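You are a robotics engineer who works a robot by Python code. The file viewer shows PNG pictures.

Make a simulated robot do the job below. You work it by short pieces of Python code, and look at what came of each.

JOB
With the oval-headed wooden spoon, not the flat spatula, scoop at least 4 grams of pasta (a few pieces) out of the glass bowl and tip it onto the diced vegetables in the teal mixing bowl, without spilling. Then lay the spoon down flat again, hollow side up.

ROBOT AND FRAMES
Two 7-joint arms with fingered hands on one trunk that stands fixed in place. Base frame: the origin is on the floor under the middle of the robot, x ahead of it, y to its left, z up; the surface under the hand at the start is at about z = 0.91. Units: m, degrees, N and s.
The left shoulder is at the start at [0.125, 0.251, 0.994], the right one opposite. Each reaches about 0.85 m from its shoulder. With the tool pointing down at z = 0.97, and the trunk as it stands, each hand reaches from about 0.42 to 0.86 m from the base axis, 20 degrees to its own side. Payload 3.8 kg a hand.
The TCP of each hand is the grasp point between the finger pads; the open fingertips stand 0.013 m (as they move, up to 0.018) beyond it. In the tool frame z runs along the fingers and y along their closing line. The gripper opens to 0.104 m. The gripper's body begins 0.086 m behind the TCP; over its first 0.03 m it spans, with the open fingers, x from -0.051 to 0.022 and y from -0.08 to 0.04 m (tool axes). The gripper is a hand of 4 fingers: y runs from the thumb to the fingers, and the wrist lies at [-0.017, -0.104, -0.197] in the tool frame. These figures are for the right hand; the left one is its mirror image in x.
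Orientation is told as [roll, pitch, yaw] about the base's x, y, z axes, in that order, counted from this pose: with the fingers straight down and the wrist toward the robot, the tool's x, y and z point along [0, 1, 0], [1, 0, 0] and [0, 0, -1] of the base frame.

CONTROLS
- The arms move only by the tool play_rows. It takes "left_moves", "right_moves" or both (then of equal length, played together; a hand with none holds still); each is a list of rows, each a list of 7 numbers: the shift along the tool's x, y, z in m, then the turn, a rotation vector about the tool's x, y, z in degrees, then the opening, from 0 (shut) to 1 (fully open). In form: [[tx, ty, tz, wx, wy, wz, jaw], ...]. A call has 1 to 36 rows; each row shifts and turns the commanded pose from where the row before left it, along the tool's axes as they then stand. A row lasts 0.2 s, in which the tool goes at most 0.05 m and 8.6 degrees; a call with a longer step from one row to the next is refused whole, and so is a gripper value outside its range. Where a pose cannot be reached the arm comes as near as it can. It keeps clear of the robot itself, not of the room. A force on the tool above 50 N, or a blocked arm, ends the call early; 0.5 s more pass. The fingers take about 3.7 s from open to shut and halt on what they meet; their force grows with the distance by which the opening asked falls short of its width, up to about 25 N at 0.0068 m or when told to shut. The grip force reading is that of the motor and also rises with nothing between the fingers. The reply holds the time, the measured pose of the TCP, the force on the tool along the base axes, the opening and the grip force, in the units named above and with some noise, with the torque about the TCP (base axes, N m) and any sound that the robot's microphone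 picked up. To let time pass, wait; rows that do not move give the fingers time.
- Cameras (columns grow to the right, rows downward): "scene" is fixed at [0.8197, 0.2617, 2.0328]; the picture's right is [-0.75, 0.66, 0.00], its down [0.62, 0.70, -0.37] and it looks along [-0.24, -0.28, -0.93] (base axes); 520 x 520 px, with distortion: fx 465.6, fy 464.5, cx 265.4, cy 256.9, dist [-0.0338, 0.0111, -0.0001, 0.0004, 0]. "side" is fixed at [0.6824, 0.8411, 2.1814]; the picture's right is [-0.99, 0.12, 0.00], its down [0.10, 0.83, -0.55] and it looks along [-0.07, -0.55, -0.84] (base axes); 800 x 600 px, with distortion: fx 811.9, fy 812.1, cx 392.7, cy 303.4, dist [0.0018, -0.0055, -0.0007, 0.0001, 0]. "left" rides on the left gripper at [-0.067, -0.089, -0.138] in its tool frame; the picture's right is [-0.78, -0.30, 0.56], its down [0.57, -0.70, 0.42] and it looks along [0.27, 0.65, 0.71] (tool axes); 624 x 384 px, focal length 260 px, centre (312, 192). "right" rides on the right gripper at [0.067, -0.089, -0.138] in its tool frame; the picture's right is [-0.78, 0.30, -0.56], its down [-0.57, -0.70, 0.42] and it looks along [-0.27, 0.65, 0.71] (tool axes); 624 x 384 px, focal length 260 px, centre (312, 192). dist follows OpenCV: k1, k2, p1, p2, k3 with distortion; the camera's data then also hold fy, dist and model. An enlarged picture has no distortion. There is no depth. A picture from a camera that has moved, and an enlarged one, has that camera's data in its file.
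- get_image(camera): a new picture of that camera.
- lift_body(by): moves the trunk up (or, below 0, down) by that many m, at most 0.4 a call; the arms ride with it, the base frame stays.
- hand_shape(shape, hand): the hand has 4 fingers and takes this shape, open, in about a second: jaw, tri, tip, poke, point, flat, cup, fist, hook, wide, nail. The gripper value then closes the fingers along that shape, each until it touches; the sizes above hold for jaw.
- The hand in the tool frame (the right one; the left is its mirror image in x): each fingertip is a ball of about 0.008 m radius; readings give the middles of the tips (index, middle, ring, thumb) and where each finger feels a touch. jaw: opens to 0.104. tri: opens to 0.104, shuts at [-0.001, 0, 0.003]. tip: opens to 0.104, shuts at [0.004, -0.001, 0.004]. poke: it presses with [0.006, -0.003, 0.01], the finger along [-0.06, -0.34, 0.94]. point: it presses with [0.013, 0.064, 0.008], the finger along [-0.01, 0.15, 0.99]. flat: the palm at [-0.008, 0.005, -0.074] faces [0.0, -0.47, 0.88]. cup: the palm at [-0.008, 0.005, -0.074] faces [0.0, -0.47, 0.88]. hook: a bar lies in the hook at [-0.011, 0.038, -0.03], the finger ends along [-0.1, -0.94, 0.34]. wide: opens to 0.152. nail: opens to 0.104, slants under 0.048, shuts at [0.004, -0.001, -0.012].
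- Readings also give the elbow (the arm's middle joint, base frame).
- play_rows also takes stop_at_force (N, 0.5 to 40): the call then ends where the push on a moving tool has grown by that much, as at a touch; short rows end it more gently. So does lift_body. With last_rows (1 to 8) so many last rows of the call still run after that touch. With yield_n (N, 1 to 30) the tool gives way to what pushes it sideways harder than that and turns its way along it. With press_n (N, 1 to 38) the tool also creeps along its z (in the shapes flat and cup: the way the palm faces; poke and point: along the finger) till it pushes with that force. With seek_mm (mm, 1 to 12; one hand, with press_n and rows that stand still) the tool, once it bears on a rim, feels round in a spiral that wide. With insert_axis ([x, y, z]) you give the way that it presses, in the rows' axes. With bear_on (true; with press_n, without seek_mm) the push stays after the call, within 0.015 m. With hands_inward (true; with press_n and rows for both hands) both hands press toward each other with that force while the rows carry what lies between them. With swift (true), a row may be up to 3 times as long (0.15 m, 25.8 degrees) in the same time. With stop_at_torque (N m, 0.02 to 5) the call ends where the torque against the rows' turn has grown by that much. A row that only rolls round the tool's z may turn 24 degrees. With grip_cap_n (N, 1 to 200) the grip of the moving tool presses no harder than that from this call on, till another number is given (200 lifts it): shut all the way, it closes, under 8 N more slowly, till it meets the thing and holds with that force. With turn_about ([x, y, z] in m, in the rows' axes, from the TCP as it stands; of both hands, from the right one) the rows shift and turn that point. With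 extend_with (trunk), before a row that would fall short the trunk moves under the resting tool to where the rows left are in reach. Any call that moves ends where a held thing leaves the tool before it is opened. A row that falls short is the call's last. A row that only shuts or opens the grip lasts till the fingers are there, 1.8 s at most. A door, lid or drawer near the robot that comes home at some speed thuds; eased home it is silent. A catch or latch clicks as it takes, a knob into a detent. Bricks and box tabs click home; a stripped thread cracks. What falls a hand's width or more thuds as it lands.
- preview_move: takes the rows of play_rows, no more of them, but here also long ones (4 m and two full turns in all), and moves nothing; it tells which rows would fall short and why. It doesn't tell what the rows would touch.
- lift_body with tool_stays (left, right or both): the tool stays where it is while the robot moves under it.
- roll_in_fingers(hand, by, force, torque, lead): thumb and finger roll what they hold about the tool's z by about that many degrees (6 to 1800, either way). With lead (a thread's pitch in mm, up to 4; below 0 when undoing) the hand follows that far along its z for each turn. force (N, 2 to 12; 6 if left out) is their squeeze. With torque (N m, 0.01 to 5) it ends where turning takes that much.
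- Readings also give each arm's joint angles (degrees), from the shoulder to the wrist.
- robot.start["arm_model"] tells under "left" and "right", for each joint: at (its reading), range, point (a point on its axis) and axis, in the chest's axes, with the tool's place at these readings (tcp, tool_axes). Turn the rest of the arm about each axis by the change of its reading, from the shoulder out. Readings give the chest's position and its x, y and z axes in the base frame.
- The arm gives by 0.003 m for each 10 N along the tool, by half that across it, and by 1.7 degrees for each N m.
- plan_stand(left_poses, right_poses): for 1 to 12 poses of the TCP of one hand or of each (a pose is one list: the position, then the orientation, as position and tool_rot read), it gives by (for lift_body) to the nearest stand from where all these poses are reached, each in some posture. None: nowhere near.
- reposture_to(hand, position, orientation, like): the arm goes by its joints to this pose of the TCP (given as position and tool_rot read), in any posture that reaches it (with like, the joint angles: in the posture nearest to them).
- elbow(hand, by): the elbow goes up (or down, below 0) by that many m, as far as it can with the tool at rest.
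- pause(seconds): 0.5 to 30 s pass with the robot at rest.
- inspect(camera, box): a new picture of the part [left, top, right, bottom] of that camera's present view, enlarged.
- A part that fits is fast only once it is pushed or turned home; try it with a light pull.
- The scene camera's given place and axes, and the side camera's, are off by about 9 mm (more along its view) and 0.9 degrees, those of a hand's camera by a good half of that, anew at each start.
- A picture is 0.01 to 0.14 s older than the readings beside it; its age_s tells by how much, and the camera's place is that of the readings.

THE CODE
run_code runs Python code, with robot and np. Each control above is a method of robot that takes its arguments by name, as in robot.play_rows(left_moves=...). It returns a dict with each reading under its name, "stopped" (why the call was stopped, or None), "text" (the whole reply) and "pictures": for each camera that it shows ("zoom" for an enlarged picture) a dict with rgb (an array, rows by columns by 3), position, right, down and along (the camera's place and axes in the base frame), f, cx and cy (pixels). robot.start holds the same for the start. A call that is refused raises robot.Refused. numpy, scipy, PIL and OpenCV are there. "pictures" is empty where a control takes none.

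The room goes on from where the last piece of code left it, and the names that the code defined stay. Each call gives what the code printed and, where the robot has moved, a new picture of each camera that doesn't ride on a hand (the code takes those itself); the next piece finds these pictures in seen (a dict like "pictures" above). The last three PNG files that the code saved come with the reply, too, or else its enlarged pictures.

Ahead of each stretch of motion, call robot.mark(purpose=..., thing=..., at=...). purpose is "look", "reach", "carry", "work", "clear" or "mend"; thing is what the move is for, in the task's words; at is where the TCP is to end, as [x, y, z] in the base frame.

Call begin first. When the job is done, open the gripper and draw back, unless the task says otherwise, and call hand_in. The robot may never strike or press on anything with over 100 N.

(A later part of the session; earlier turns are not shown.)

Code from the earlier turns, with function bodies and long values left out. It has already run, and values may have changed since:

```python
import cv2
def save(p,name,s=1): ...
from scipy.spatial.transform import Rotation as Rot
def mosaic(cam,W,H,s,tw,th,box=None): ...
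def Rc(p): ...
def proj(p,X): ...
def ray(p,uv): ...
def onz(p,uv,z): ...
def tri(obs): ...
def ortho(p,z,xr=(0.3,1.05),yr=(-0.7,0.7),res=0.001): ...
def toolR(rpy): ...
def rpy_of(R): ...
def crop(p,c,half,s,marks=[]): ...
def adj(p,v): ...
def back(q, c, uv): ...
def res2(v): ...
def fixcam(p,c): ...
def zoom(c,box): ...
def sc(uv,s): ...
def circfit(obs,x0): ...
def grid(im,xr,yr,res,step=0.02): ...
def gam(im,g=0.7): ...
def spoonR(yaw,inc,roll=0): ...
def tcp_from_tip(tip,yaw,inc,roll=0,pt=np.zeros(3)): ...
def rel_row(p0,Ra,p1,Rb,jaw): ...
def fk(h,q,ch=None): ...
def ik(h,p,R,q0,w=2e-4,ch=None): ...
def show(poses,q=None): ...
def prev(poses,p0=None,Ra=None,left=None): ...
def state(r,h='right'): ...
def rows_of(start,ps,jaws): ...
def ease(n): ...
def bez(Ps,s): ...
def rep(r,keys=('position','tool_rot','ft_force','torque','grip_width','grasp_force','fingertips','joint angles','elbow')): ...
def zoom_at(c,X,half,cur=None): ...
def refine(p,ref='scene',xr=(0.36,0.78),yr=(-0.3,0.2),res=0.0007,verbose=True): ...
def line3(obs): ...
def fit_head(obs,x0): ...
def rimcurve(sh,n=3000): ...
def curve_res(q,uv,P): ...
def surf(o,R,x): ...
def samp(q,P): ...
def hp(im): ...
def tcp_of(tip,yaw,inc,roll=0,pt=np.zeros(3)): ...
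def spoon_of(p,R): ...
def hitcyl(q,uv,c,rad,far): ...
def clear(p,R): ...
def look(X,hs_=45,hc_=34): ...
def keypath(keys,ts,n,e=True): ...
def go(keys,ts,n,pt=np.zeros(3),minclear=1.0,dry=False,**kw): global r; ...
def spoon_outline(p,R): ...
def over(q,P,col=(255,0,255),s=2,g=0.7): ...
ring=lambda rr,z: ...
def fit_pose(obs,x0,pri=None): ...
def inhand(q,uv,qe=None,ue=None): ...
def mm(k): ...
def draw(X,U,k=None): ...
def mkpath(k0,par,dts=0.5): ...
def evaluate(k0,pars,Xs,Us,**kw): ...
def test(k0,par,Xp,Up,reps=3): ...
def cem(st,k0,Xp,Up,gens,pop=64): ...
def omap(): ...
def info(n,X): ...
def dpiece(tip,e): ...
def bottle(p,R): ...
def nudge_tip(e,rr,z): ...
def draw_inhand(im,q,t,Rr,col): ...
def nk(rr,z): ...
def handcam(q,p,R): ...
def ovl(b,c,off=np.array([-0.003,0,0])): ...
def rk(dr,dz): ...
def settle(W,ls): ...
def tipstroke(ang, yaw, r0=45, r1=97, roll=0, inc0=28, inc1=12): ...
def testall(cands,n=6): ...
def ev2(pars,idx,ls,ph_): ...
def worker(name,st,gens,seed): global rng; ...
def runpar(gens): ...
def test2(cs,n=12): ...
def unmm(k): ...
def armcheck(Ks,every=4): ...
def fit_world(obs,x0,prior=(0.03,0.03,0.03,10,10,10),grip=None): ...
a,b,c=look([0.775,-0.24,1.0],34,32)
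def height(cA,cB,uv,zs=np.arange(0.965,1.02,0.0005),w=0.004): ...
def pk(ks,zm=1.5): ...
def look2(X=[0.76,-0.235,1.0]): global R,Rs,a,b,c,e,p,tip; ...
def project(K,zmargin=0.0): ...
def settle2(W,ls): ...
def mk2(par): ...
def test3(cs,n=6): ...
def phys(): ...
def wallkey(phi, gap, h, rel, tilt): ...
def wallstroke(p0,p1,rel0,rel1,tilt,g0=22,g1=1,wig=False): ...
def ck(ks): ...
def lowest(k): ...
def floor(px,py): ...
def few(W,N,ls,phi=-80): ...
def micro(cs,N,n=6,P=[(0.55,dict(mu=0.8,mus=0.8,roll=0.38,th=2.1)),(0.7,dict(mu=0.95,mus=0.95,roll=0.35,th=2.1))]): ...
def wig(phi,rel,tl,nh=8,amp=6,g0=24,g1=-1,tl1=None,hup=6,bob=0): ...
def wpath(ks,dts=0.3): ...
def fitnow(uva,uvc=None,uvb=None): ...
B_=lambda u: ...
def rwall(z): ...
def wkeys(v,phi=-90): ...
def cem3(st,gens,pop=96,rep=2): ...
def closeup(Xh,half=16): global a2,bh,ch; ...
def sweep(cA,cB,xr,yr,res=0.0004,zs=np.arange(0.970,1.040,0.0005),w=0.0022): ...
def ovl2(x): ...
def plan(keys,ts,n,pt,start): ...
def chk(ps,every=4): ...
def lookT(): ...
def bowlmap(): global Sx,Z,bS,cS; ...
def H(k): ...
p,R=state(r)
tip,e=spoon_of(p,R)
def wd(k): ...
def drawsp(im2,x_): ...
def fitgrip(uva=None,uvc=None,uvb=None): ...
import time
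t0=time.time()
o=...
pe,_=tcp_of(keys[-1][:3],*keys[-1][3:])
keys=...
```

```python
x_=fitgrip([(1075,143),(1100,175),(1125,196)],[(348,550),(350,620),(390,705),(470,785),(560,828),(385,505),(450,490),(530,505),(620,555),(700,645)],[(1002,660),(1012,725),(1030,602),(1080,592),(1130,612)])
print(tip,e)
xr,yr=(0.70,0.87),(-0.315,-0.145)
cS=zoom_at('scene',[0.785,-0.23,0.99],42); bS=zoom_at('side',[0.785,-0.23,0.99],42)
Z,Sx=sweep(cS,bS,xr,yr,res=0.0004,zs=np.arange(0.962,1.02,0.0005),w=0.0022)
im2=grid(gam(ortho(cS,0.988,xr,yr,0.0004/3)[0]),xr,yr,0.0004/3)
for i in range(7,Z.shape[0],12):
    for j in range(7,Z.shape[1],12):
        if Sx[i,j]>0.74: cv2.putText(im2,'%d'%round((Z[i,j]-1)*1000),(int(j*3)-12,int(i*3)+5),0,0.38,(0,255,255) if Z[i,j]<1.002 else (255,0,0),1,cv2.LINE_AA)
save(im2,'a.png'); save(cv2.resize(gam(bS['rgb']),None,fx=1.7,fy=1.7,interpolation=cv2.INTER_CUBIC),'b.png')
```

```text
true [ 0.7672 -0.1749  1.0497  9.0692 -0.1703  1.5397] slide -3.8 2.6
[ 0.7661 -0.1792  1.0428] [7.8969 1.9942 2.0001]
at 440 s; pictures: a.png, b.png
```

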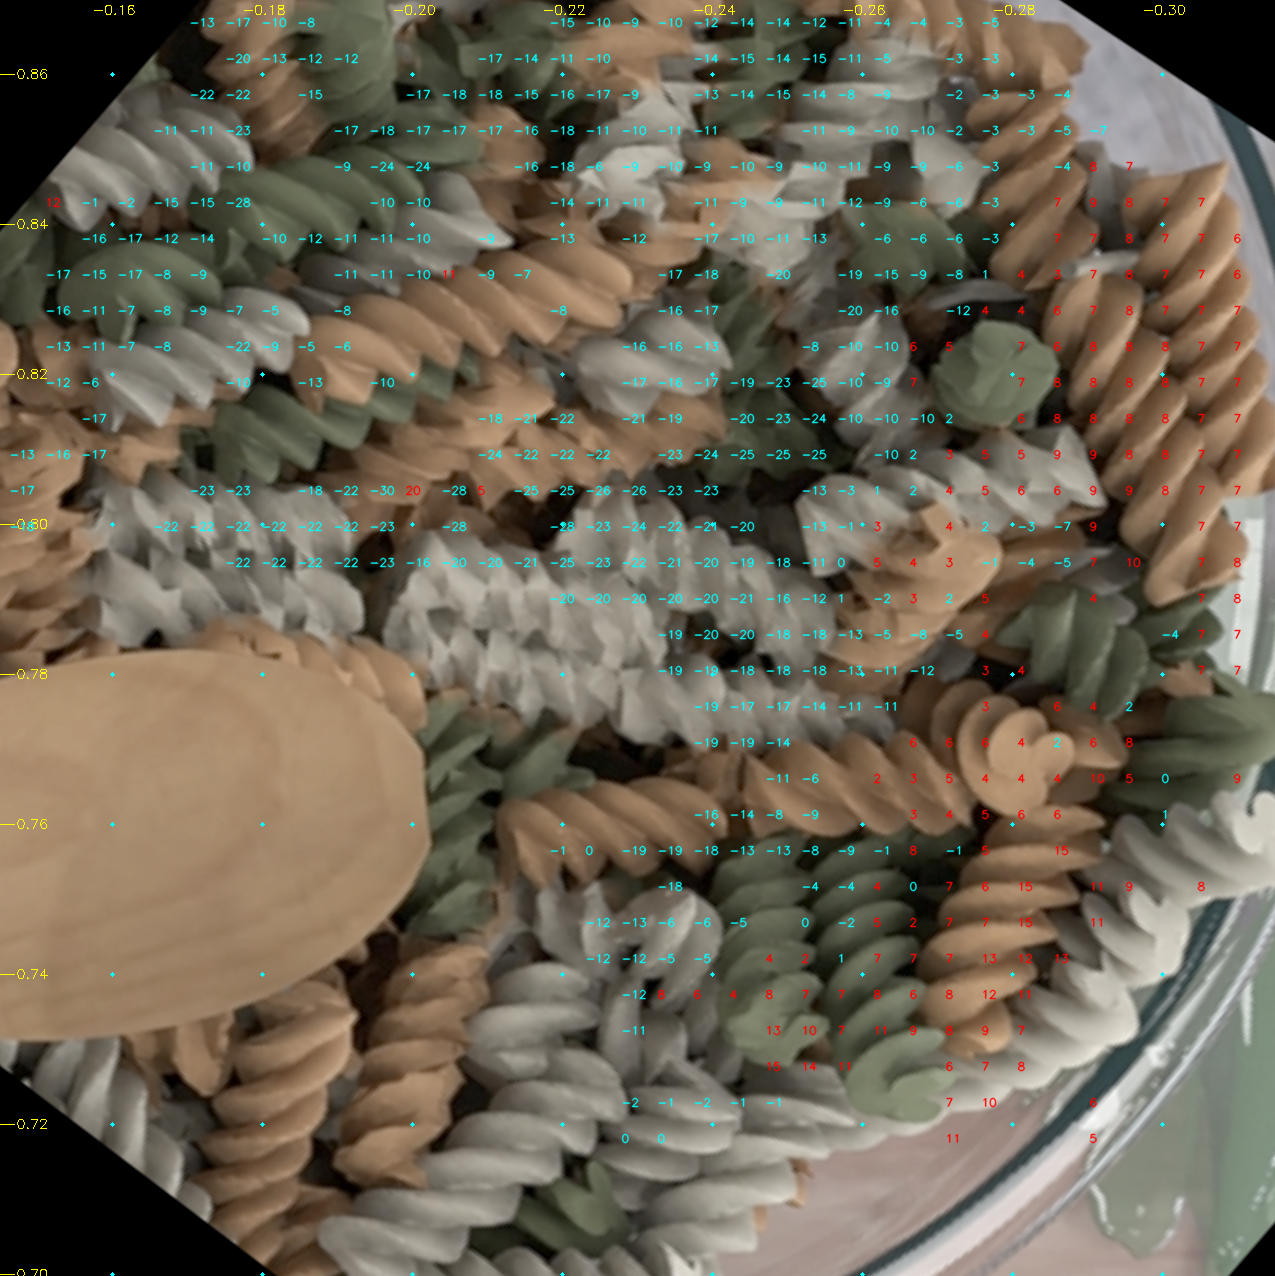

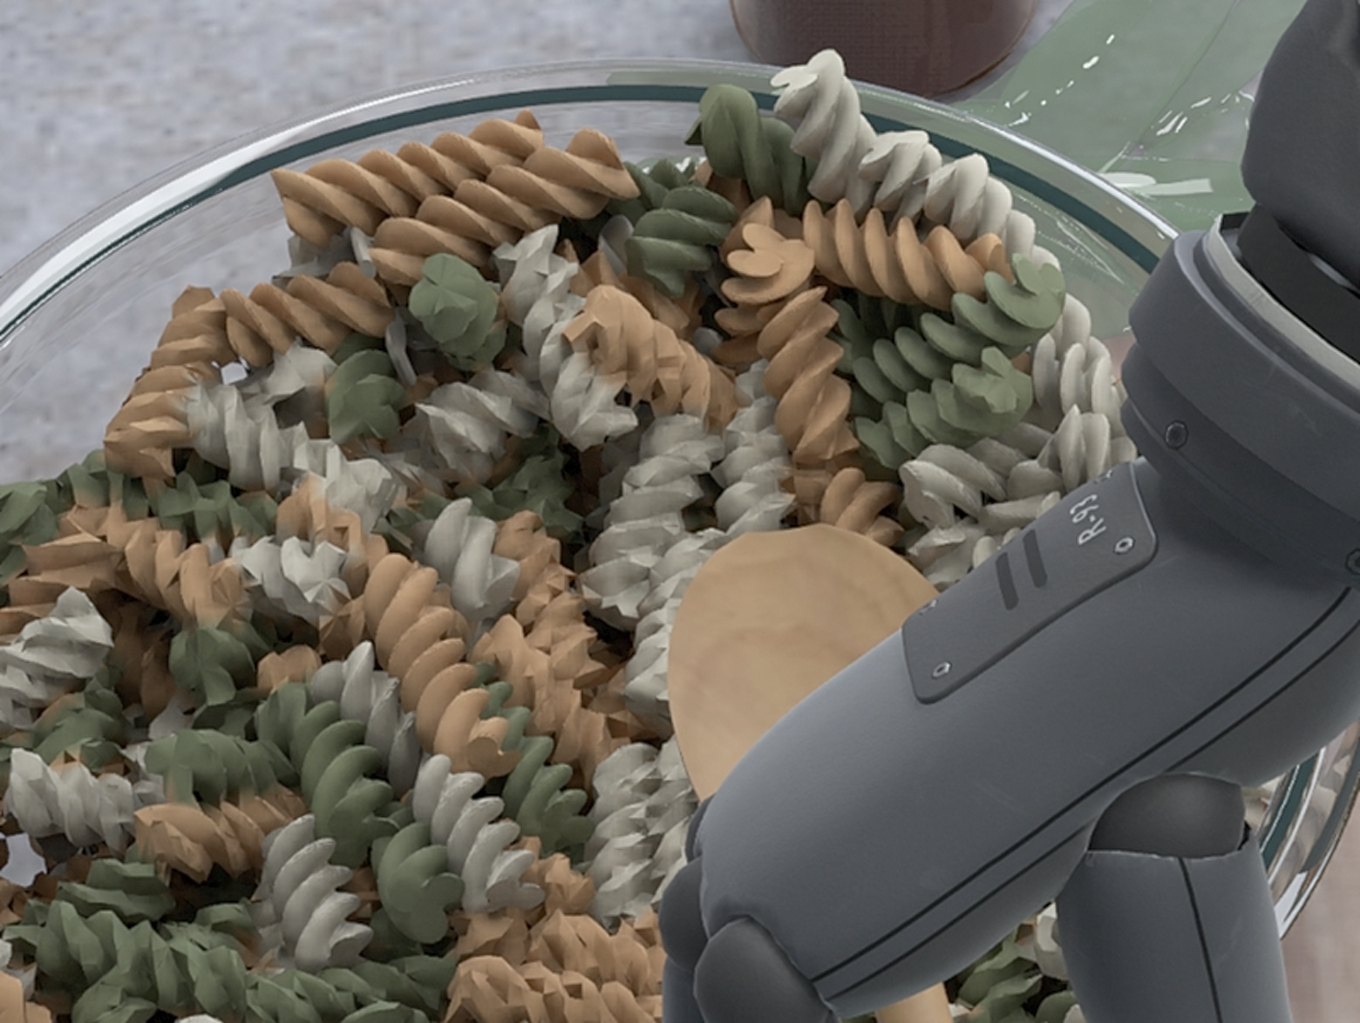

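```python
T_tip=R.T@(x_[:3]+[0.002,0,0]-p); T_R=R.T@spoonR(*x_[3:]); print(T_tip, Rot.from_matrix(T_R).as_euler('xyz',degrees=True))
def pose6(k): pp,RR=tcp_of(k[:3],*k[3:]); return [float(v) for v in np.r_[pp,rpy_of(RR)]]
for k in [(0.845,-0.21,0.98,60,28,3),(0.84,-0.215,0.98,40,28,3),(0.84,-0.22,0.98,28,28,3)]:
    print(k,wd(np.array(k)),robot.plan_stand(right_poses=[pose6(np.array(k))])['text'][:200])
for yw in (0,15,28,40,55):
    print(yw,[[float(wd(k)) for k in ck([(0.815,-0.18,0.978,yw,33,rl),(0.832,-0.215,0.98,yw,28,rl),(0.838,-0.23,0.985,yw,20,rl)])] for rl in (5,10,15,20)])
```

```text
[-0.1587  0.0182 -0.0815] [152.5102  -2.8016  85.1752]
(0.845, -0.21, 0.98, 60, 28, 3) 0.684 by: None
(0.84, -0.215, 0.98, 40, 28, 3) 0.645 by: None
(0.84, -0.22, 0.98, 28, 28, 3) 0.63 by: None
0 [[0.588, 0.603, 0.611], [0.573, 0.588, 0.595], [0.56, 0.574, 0.581], [0.547, 0.561, 0.568]]
15 [[0.594, 0.606, 0.607], [0.577, 0.59, 0.591], [0.562, 0.574, 0.575], [0.547, 0.56, 0.561]]
28 [[0.607, 0.617, 0.612], [0.59, 0.601, 0.596], [0.574, 0.585, 0.581], [0.558, 0.57, 0.566]]
40 [[0.624, 0.633, 0.624], [0.608, 0.617, 0.609], [0.592, 0.602, 0.595], [0.577, 0.587, 0.581]]
55 [[0.652, 0.659, 0.646], [0.638, 0.646, 0.634], [0.623, 0.632, 0.622], [0.609, 0.619, 0.61]]
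at 440 s; pictures: scene, side
```

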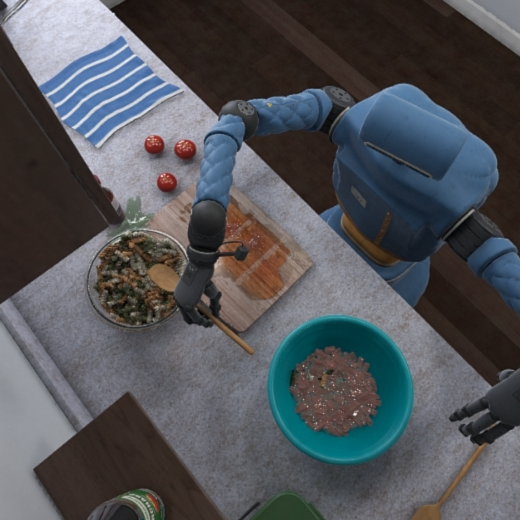

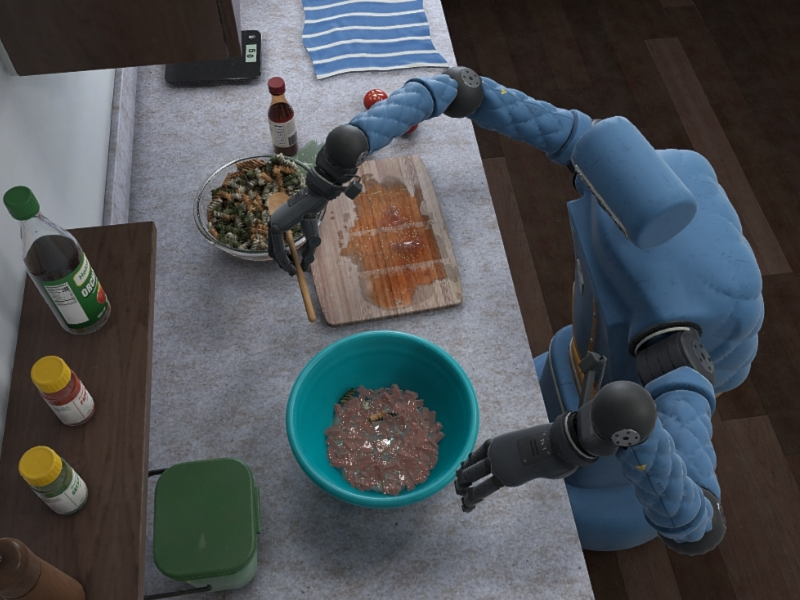

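```python
keys=ck([(0.788,-0.215,1.008,10,17,3),(0.795,-0.242,0.9855,10,22,3),(0.798,-0.258,0.9855,10,21,3)])
pe,_=tcp_of(keys[-1][:3],*keys[-1][3:]); robot.mark(purpose='work',thing='pasta in the glass bowl',at=[float(v) for v in pe])
ps=go(keys,[0.42,0.75,1.0],20,minclear=5)
look2([0.80,-0.26,1.0]); print(tip,e); closeup([0.803,-0.272,1.0],18)
```

```text
clear [ 28.1  43.6  15.6 140.3]
rows 20 max step 0.0074 m 2.29 deg
every row is in reach
stopped None clock 444.8
clock: 444.8
right_position: [0.7711, -0.0926, 1.0519]
right_tool_rot: [48.9, -1.2, 3.6]
right_ft_force: [0.5, 0.1, -0.2]
right_torque: [0.01, 0.01, 0.01]
right_grip_width: 0.0045
right_grasp_force: 19.9
right_shape: jaw
right_fingertips: [[0.0078, 0.0101, 0.0037], [-0.0114, 0.0107, 0.0048], [-0.0297, 0.0066, 0.0001], [0.001, -0.0099, 0.003]]
right_touch: [[0.007, 0.0054, 0.0048], [-0.0099, 0.0045, 0.001], [-0.0281, 0.0055, -0.0087], [0.0011, -0.0058, 0.002]]
right_joint angles: [124.0, 28.3, -88.7, 57.2, 118.0, -50.0, 38.8]
right_elbow: [0.4096, -0.3796, 1.0825]
right joints allow a turn about the tool's z of: [50.0, -50.0]
trunk travel left (down, up): [-0.149, 0.607]
chest position: [0.1109, 0.0015, 0.9965]
(array([ 0.801 , -0.2568,  0.9863]), array([10.0388, 21.0691,  3.1952]))
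[ 0.801  -0.2568  0.9863] [10.0388 21.0691  3.1952]
at 446 s; pictures: scene, side, a.png, c.png
```

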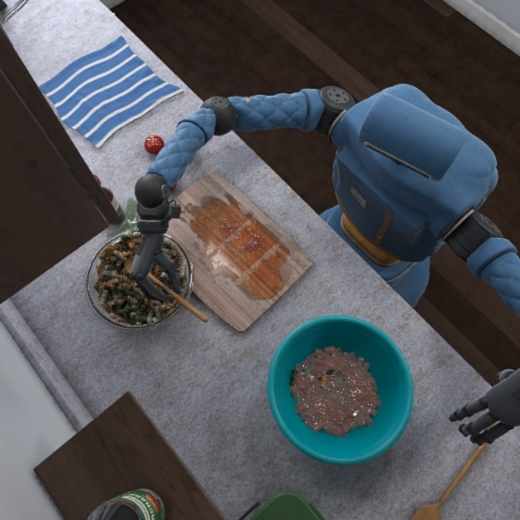

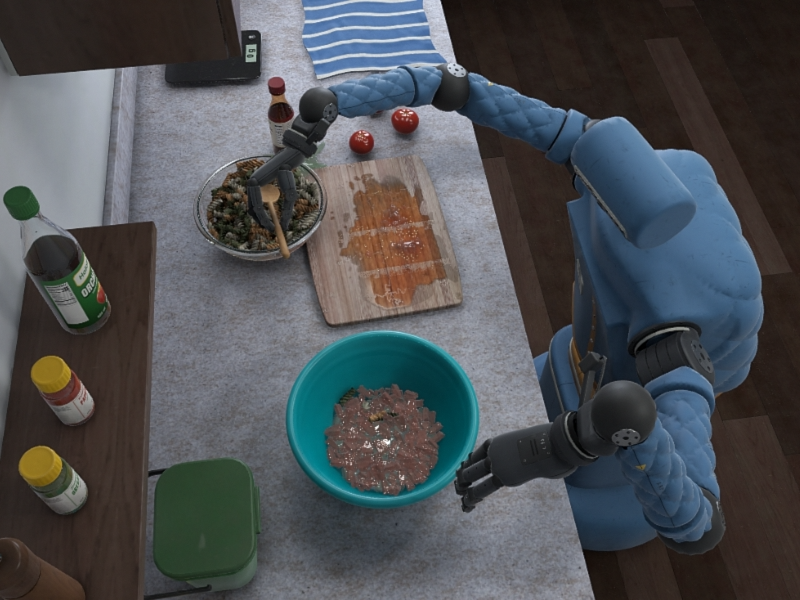

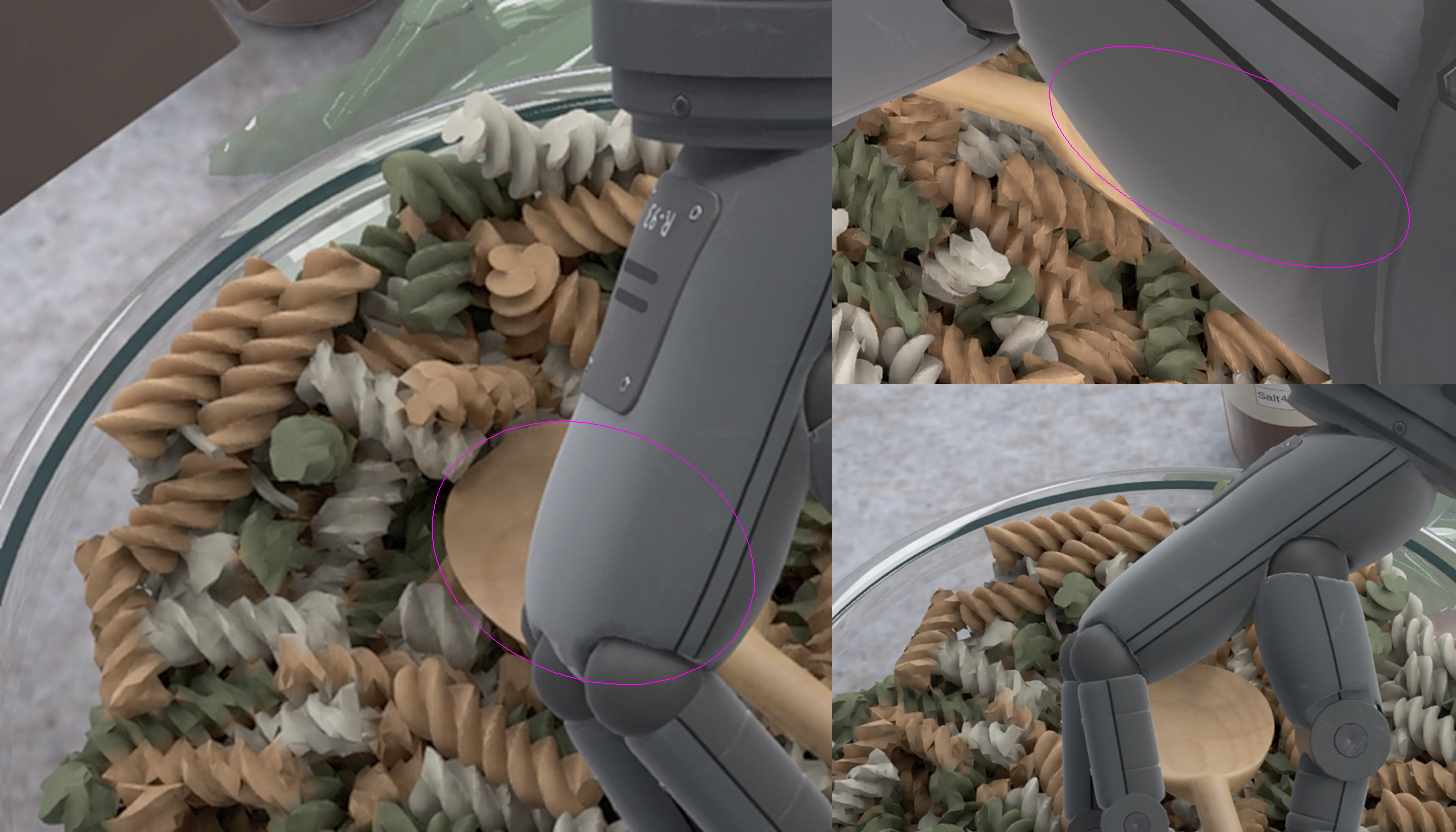

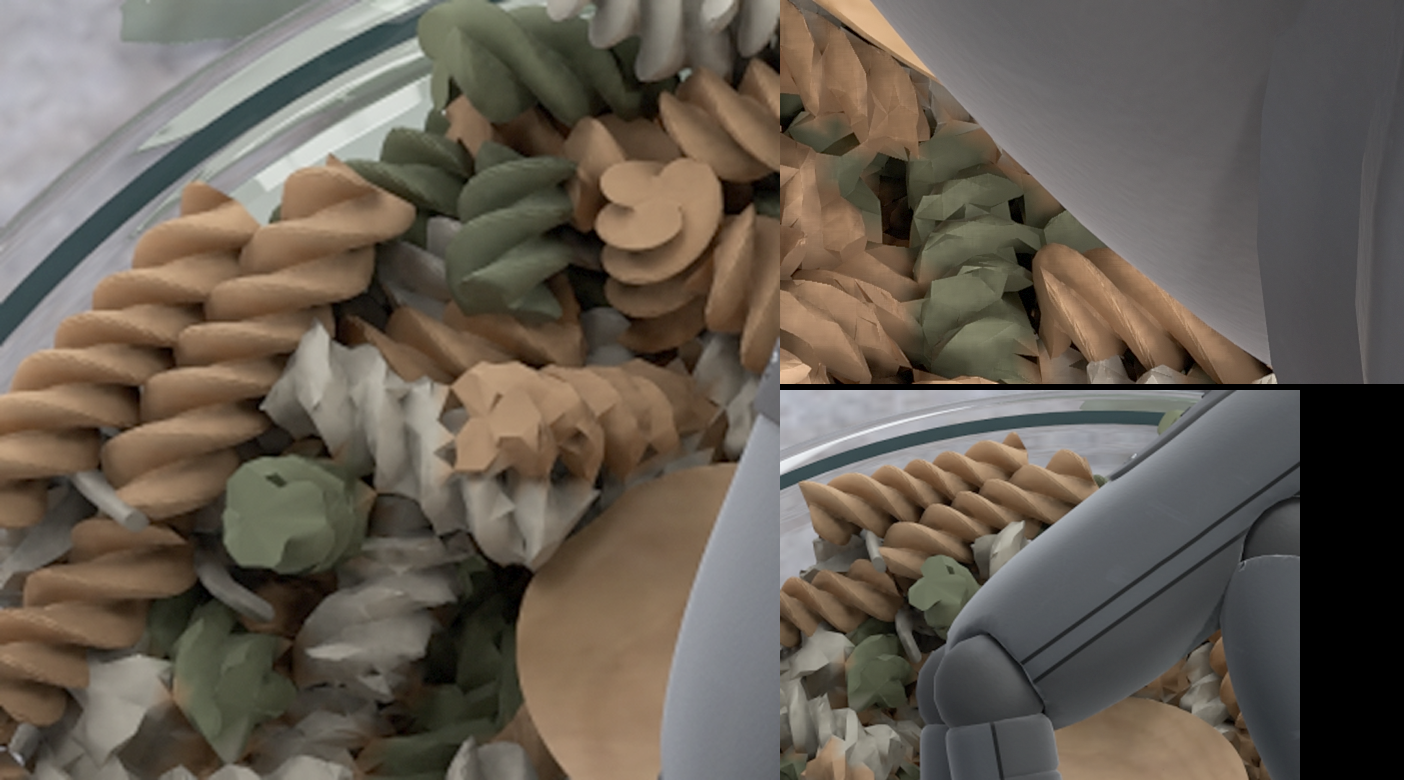

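```python
x_=fitgrip([(1075,150),(1105,185),(1145,218)],[(443,515),(452,565),(485,612),(520,640),(460,475),(510,428),(560,420)],[(1273,725),(1255,685),(1205,664),(1160,682),(1255,765),(1215,778),(1175,777)])
print(tip,e)
# the white's end in the map pictures taken before
for P_ in [(0.800,-0.253),(0.801,-0.257),(0.803,-0.262),(0.805,-0.270),(0.807,-0.280),(0.808,-0.287),(0.781,-0.260),(0.786,-0.263),(0.791,-0.267),(0.796,-0.271)]:
    u=proj(cS,[*P_,0.988])[0]; s_,X_=height(cS,bS,u,zs=np.arange(0.975,1.02,0.0005),w=0.0028); print(P_,round(s_,2),X_.round(4))
ovl2(x_)
```

```text
true [ 0.796  -0.2597  0.9793  8.873  22.8324  1.8237] slide 4.8 4.5
[ 0.801  -0.2568  0.9863] [10.0388 21.0691  3.1952]
(0.8, -0.253) 0.81 [ 0.8001 -0.2506  0.993 ]
(0.801, -0.257) 0.9 [ 0.8011 -0.2535  0.995 ]
(0.803, -0.262) 0.92 [ 0.8032 -0.2573  0.9975]
(0.805, -0.27) 0.88 [ 0.8052 -0.2632  1.0015]
(0.807, -0.28) 0.8 [ 0.8072 -0.2712  1.005 ]
(0.808, -0.287) 0.86 [ 0.8082 -0.2776  1.006 ]
(0.781, -0.26) 0.9 [ 0.7811 -0.259   0.99  ]
(0.786, -0.263) 0.72 [ 0.7863 -0.2588  0.9965]
(0.791, -0.267) 0.88 [ 0.7914 -0.2605  1.001 ]
(0.796, -0.271) 0.95 [ 0.7964 -0.2624  1.005 ]
at 446 s; pictures: a.png
```

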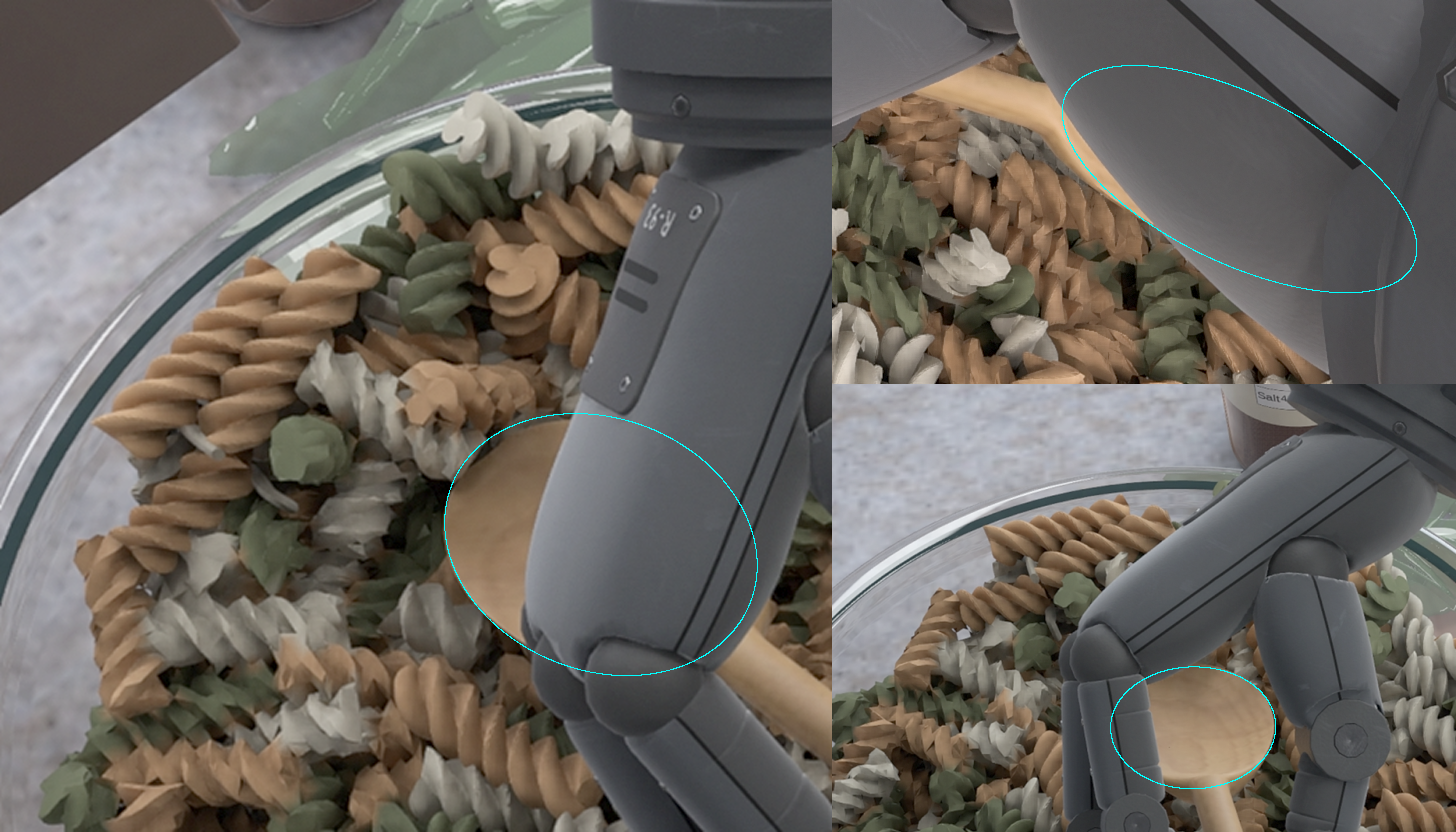

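```python
def fitcam(uvc,uvb):
    x,er=fit_world([(c,sc(uvc,1.6)),(b,sc(np.array(uvb,float)-[832,384],0.78))],np.r_[tip,e],prior=(0.03,0.03,0.03,1.5,1.5,1.5)); print('cam fit',x.round(4),round(er,1)); return x
x_=fitcam([(443,515),(452,565),(485,612),(520,640),(460,475),(510,428),(560,420)],[(1273,725),(1255,685),(1205,664),(1160,682),(1255,765),(1215,778),(1175,777)])
keys=[(0.8045,-0.2560,0.9805,10,27,3),(0.8060,-0.2645,0.9805,10,27,3)]
ps=go(keys,[0.5,1.0],7,minclear=5,stop_at_force=3)
look2([0.80,-0.26,1.0]); print(tip,e); closeup([0.803,-0.272,1.0],18)
```

```text
cam fit [ 0.7966 -0.2595  0.9778 10.6012 25.0277  2.1592] 4.2
clear [ 38.1 156.5  30.9 237.4]
rows 7 max step 0.0052 m 2.23 deg
every row is in reach
stopped None clock 451.0
clock: 451.0
right_position: [0.7781, -0.108, 1.0639]
right_tool_rot: [55.0, -0.4, 3.3]
right_ft_force: [-0.1, 0.9, 0.2]
right_torque: [0.07, 0.03, -0.04]
right_grip_width: 0.004
right_grasp_force: 19.6
right_shape: jaw
right_fingertips: [[0.0078, 0.0101, 0.0037], [-0.0115, 0.009, 0.0031], [-0.0301, 0.0051, 0.0003], [-0.0003, -0.012, 0.0024]]
right_touch: [[0.0067, 0.0055, 0.0037], [-0.0094, 0.0041, -0.0001], [-0.0275, 0.0063, -0.0095], [-0.0005, -0.005, 0.0024]]
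right_joint angles: [121.5, 29.1, -84.4, 53.8, 121.8, -51.0, 35.9]
right_elbow: [0.4083, -0.3824, 1.0716]
right joints allow a turn about the tool's z of: [40.0, -40.0]
trunk travel left (down, up): [-0.149, 0.607]
chest position: [0.1109, 0.0016, 0.9965]
(array([ 0.8059, -0.2645,  0.9808]), array([ 9.7755, 27.2198,  3.0766]))
[ 0.8059 -0.2645  0.9808] [ 9.7755 27.2198  3.0766]
at 452 s; pictures: scene, side, a.png, c.png
```

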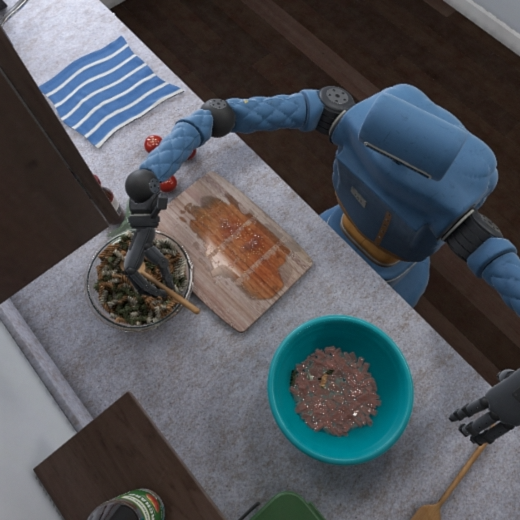

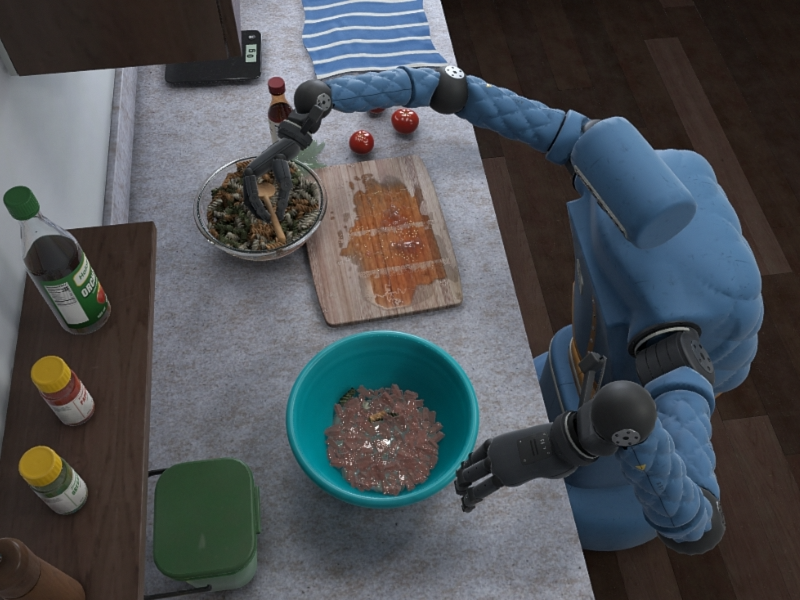

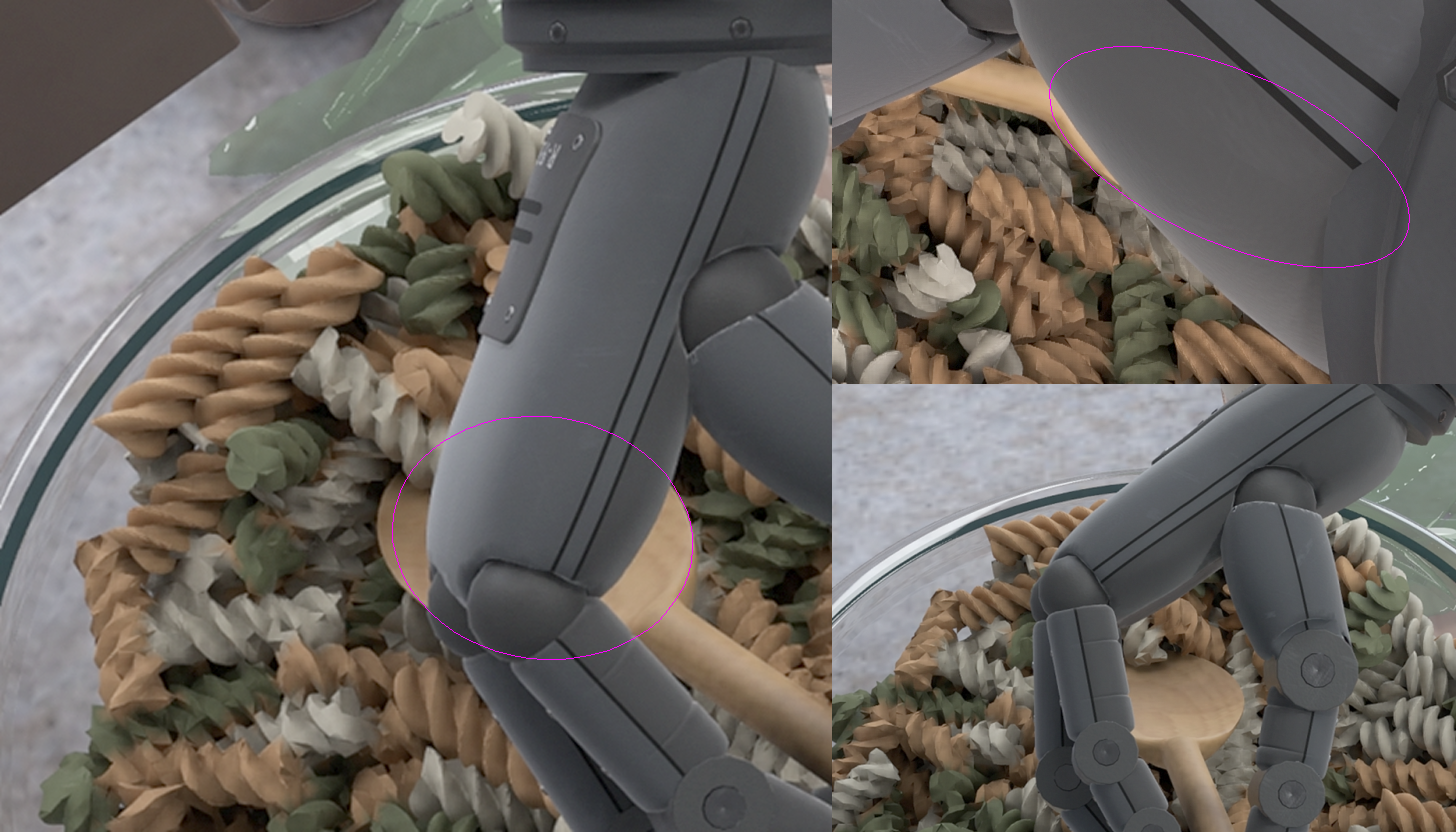

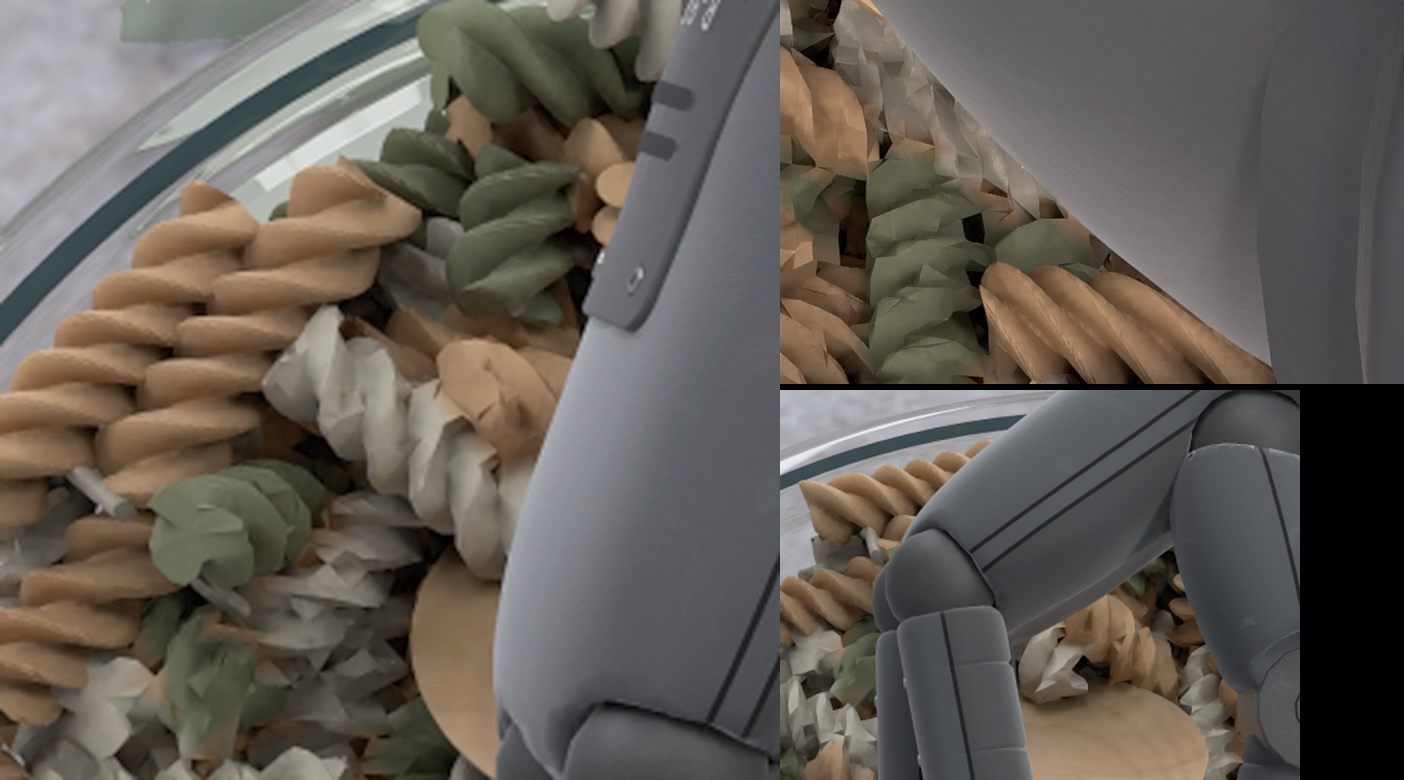

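```python
keys=[(0.8025,-0.2695,0.9855,9,23,3),(0.799,-0.2735,0.990,8,19,3)]
ps=go(keys,[0.5,1.0],6,minclear=5,stop_at_force=3)
look2([0.80,-0.26,1.0]); print(tip,e); closeup([0.803,-0.272,1.0],18)
```

```text
clear [ 35.9 161.8  33.1 248.6]
rows 6 max step 0.0031 m 1.72 deg
every row is in reach
stopped None clock 457.0
clock: 457.0
right_position: [0.7747, -0.1062, 1.0495]
right_tool_rot: [46.4, -1.0, 2.0]
right_ft_force: [0.2, 1.0, -0.4]
right_torque: [0.01, -0.02, 0.05]
right_grip_width: 0.004
right_grasp_force: 20.0
right_shape: jaw
right_fingertips: [[0.0078, 0.0101, 0.0037], [-0.0115, 0.009, 0.0031], [-0.0301, 0.0051, 0.0003], [0.0, -0.0114, 0.0029]]
right_touch: [[0.007, 0.0042, 0.0038], [-0.01, 0.0048, 0.0002], [-0.0285, 0.0071, -0.0089], [0.0006, -0.0054, 0.0033]]
right_joint angles: [125.1, 29.1, -90.5, 57.6, 116.5, -50.7, 39.6]
right_elbow: [0.4048, -0.3816, 1.0887]
right joints allow a turn about the tool's z of: [50.0, -50.0]
trunk travel left (down, up): [-0.149, 0.607]
chest position: [0.1096, 0.0007, 0.9971]
(array([ 0.7997, -0.2739,  0.9911]), array([ 8.2197, 18.6069,  2.691 ]))
[ 0.7997 -0.2739  0.9911] [ 8.2197 18.6069  2.691 ]
at 458 s; pictures: scene, side, a.png, c.png
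```

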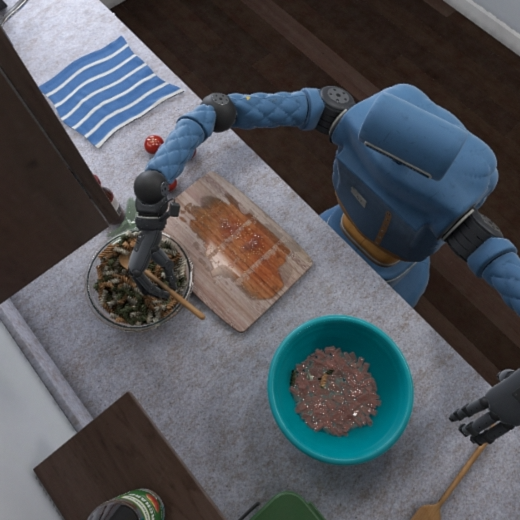

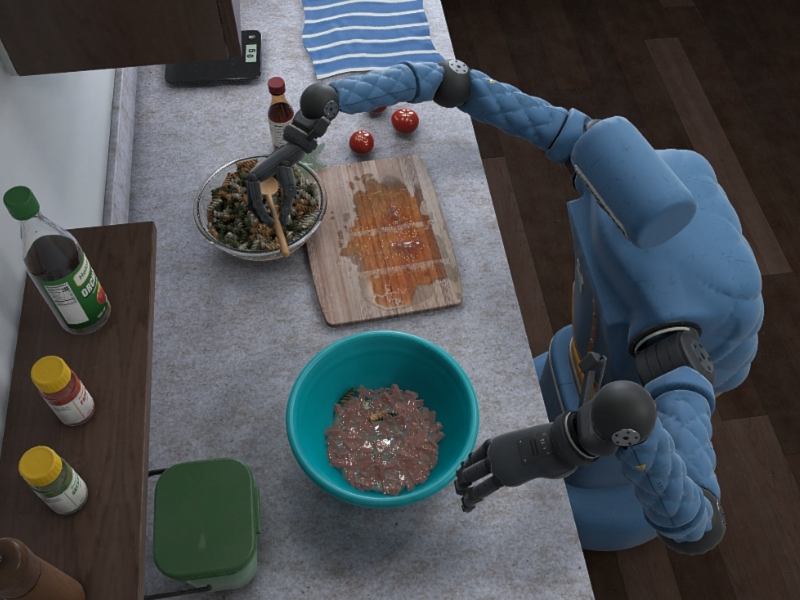

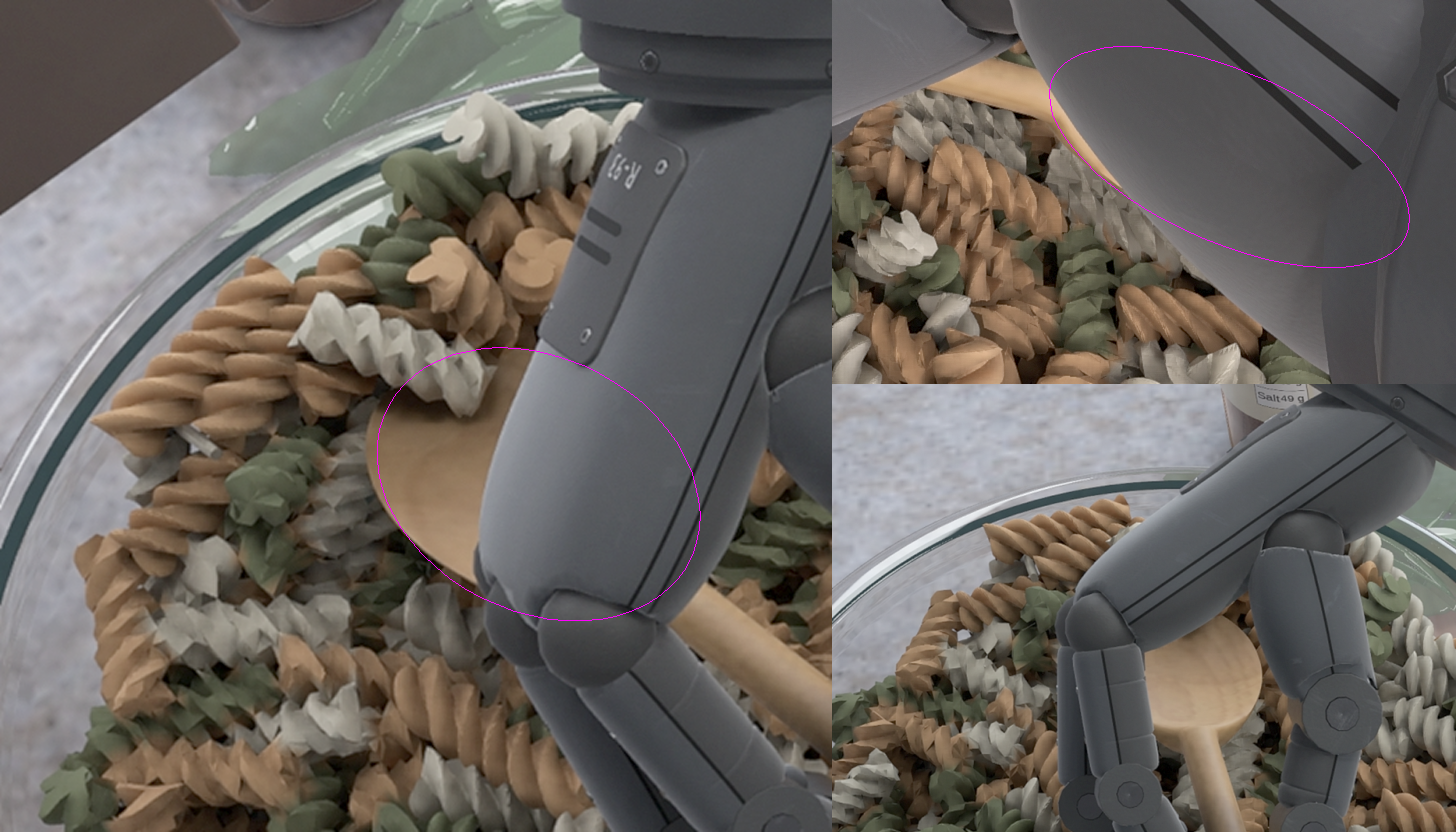

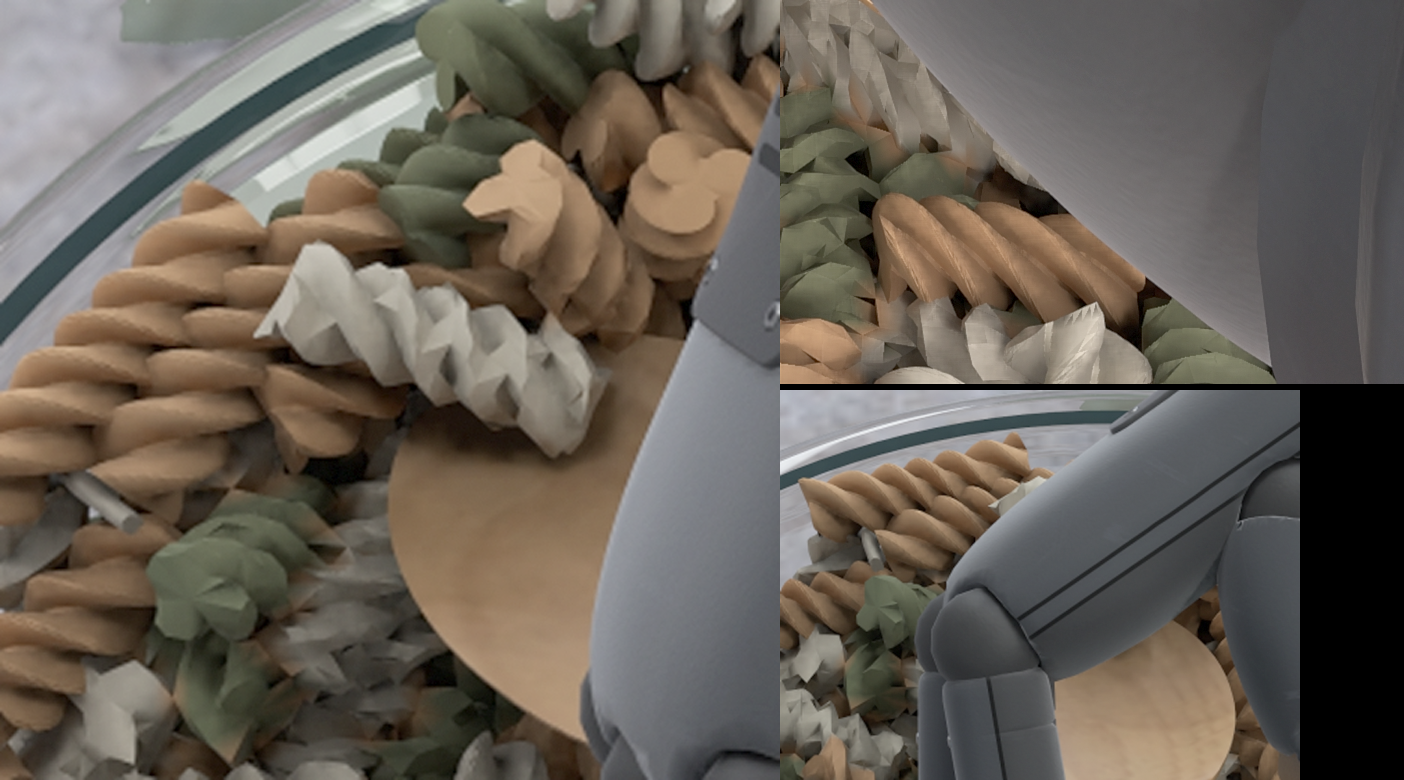

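```python
keys=[(0.7985,-0.2615,0.9915,8,19,3)]
ps=go(keys,[1.0],4,minclear=5)
look2([0.80,-0.26,1.0]); print(tip,e); closeup([0.803,-0.272,1.0],18)
```

```text
clear [ 34.3 151.8  28.4 237.2]
rows 4 max step 0.0036 m 0.17 deg
every row is in reach
stopped None clock 462.5
clock: 462.5
right_position: [0.7725, -0.095, 1.0516]
right_tool_rot: [46.7, -1.3, 1.5]
right_ft_force: [0.1, -0.5, -0.1]
right_torque: [0.0, 0.01, 0.03]
right_grip_width: 0.0044
right_grasp_force: 19.9
right_shape: jaw
right_fingertips: [[0.0078, 0.0101, 0.0037], [-0.0115, 0.009, 0.0031], [-0.03, 0.0049, -0.0007], [0.0001, -0.0111, 0.0033]]
right_touch: [[0.0075, 0.0053, 0.004], [-0.0102, 0.0046, -0.0004], [-0.0273, 0.0069, -0.0092], [0.0015, -0.0067, 0.0023]]
right_joint angles: [125.4, 28.4, -90.9, 58.6, 115.3, -49.3, 42.1]
right_elbow: [0.4047, -0.3782, 1.0876]
right joints allow a turn about the tool's z of: [50.0, -50.0]
trunk travel left (down, up): [-0.149, 0.607]
chest position: [0.1095, 0.0007, 0.9971]
(array([ 0.7964, -0.2626,  0.9924]), array([ 7.838 , 18.8722,  3.0405]))
[ 0.7964 -0.2626  0.9924] [ 7.838  18.8722  3.0405]
at 463 s; pictures: scene, side, a.png, c.png
```

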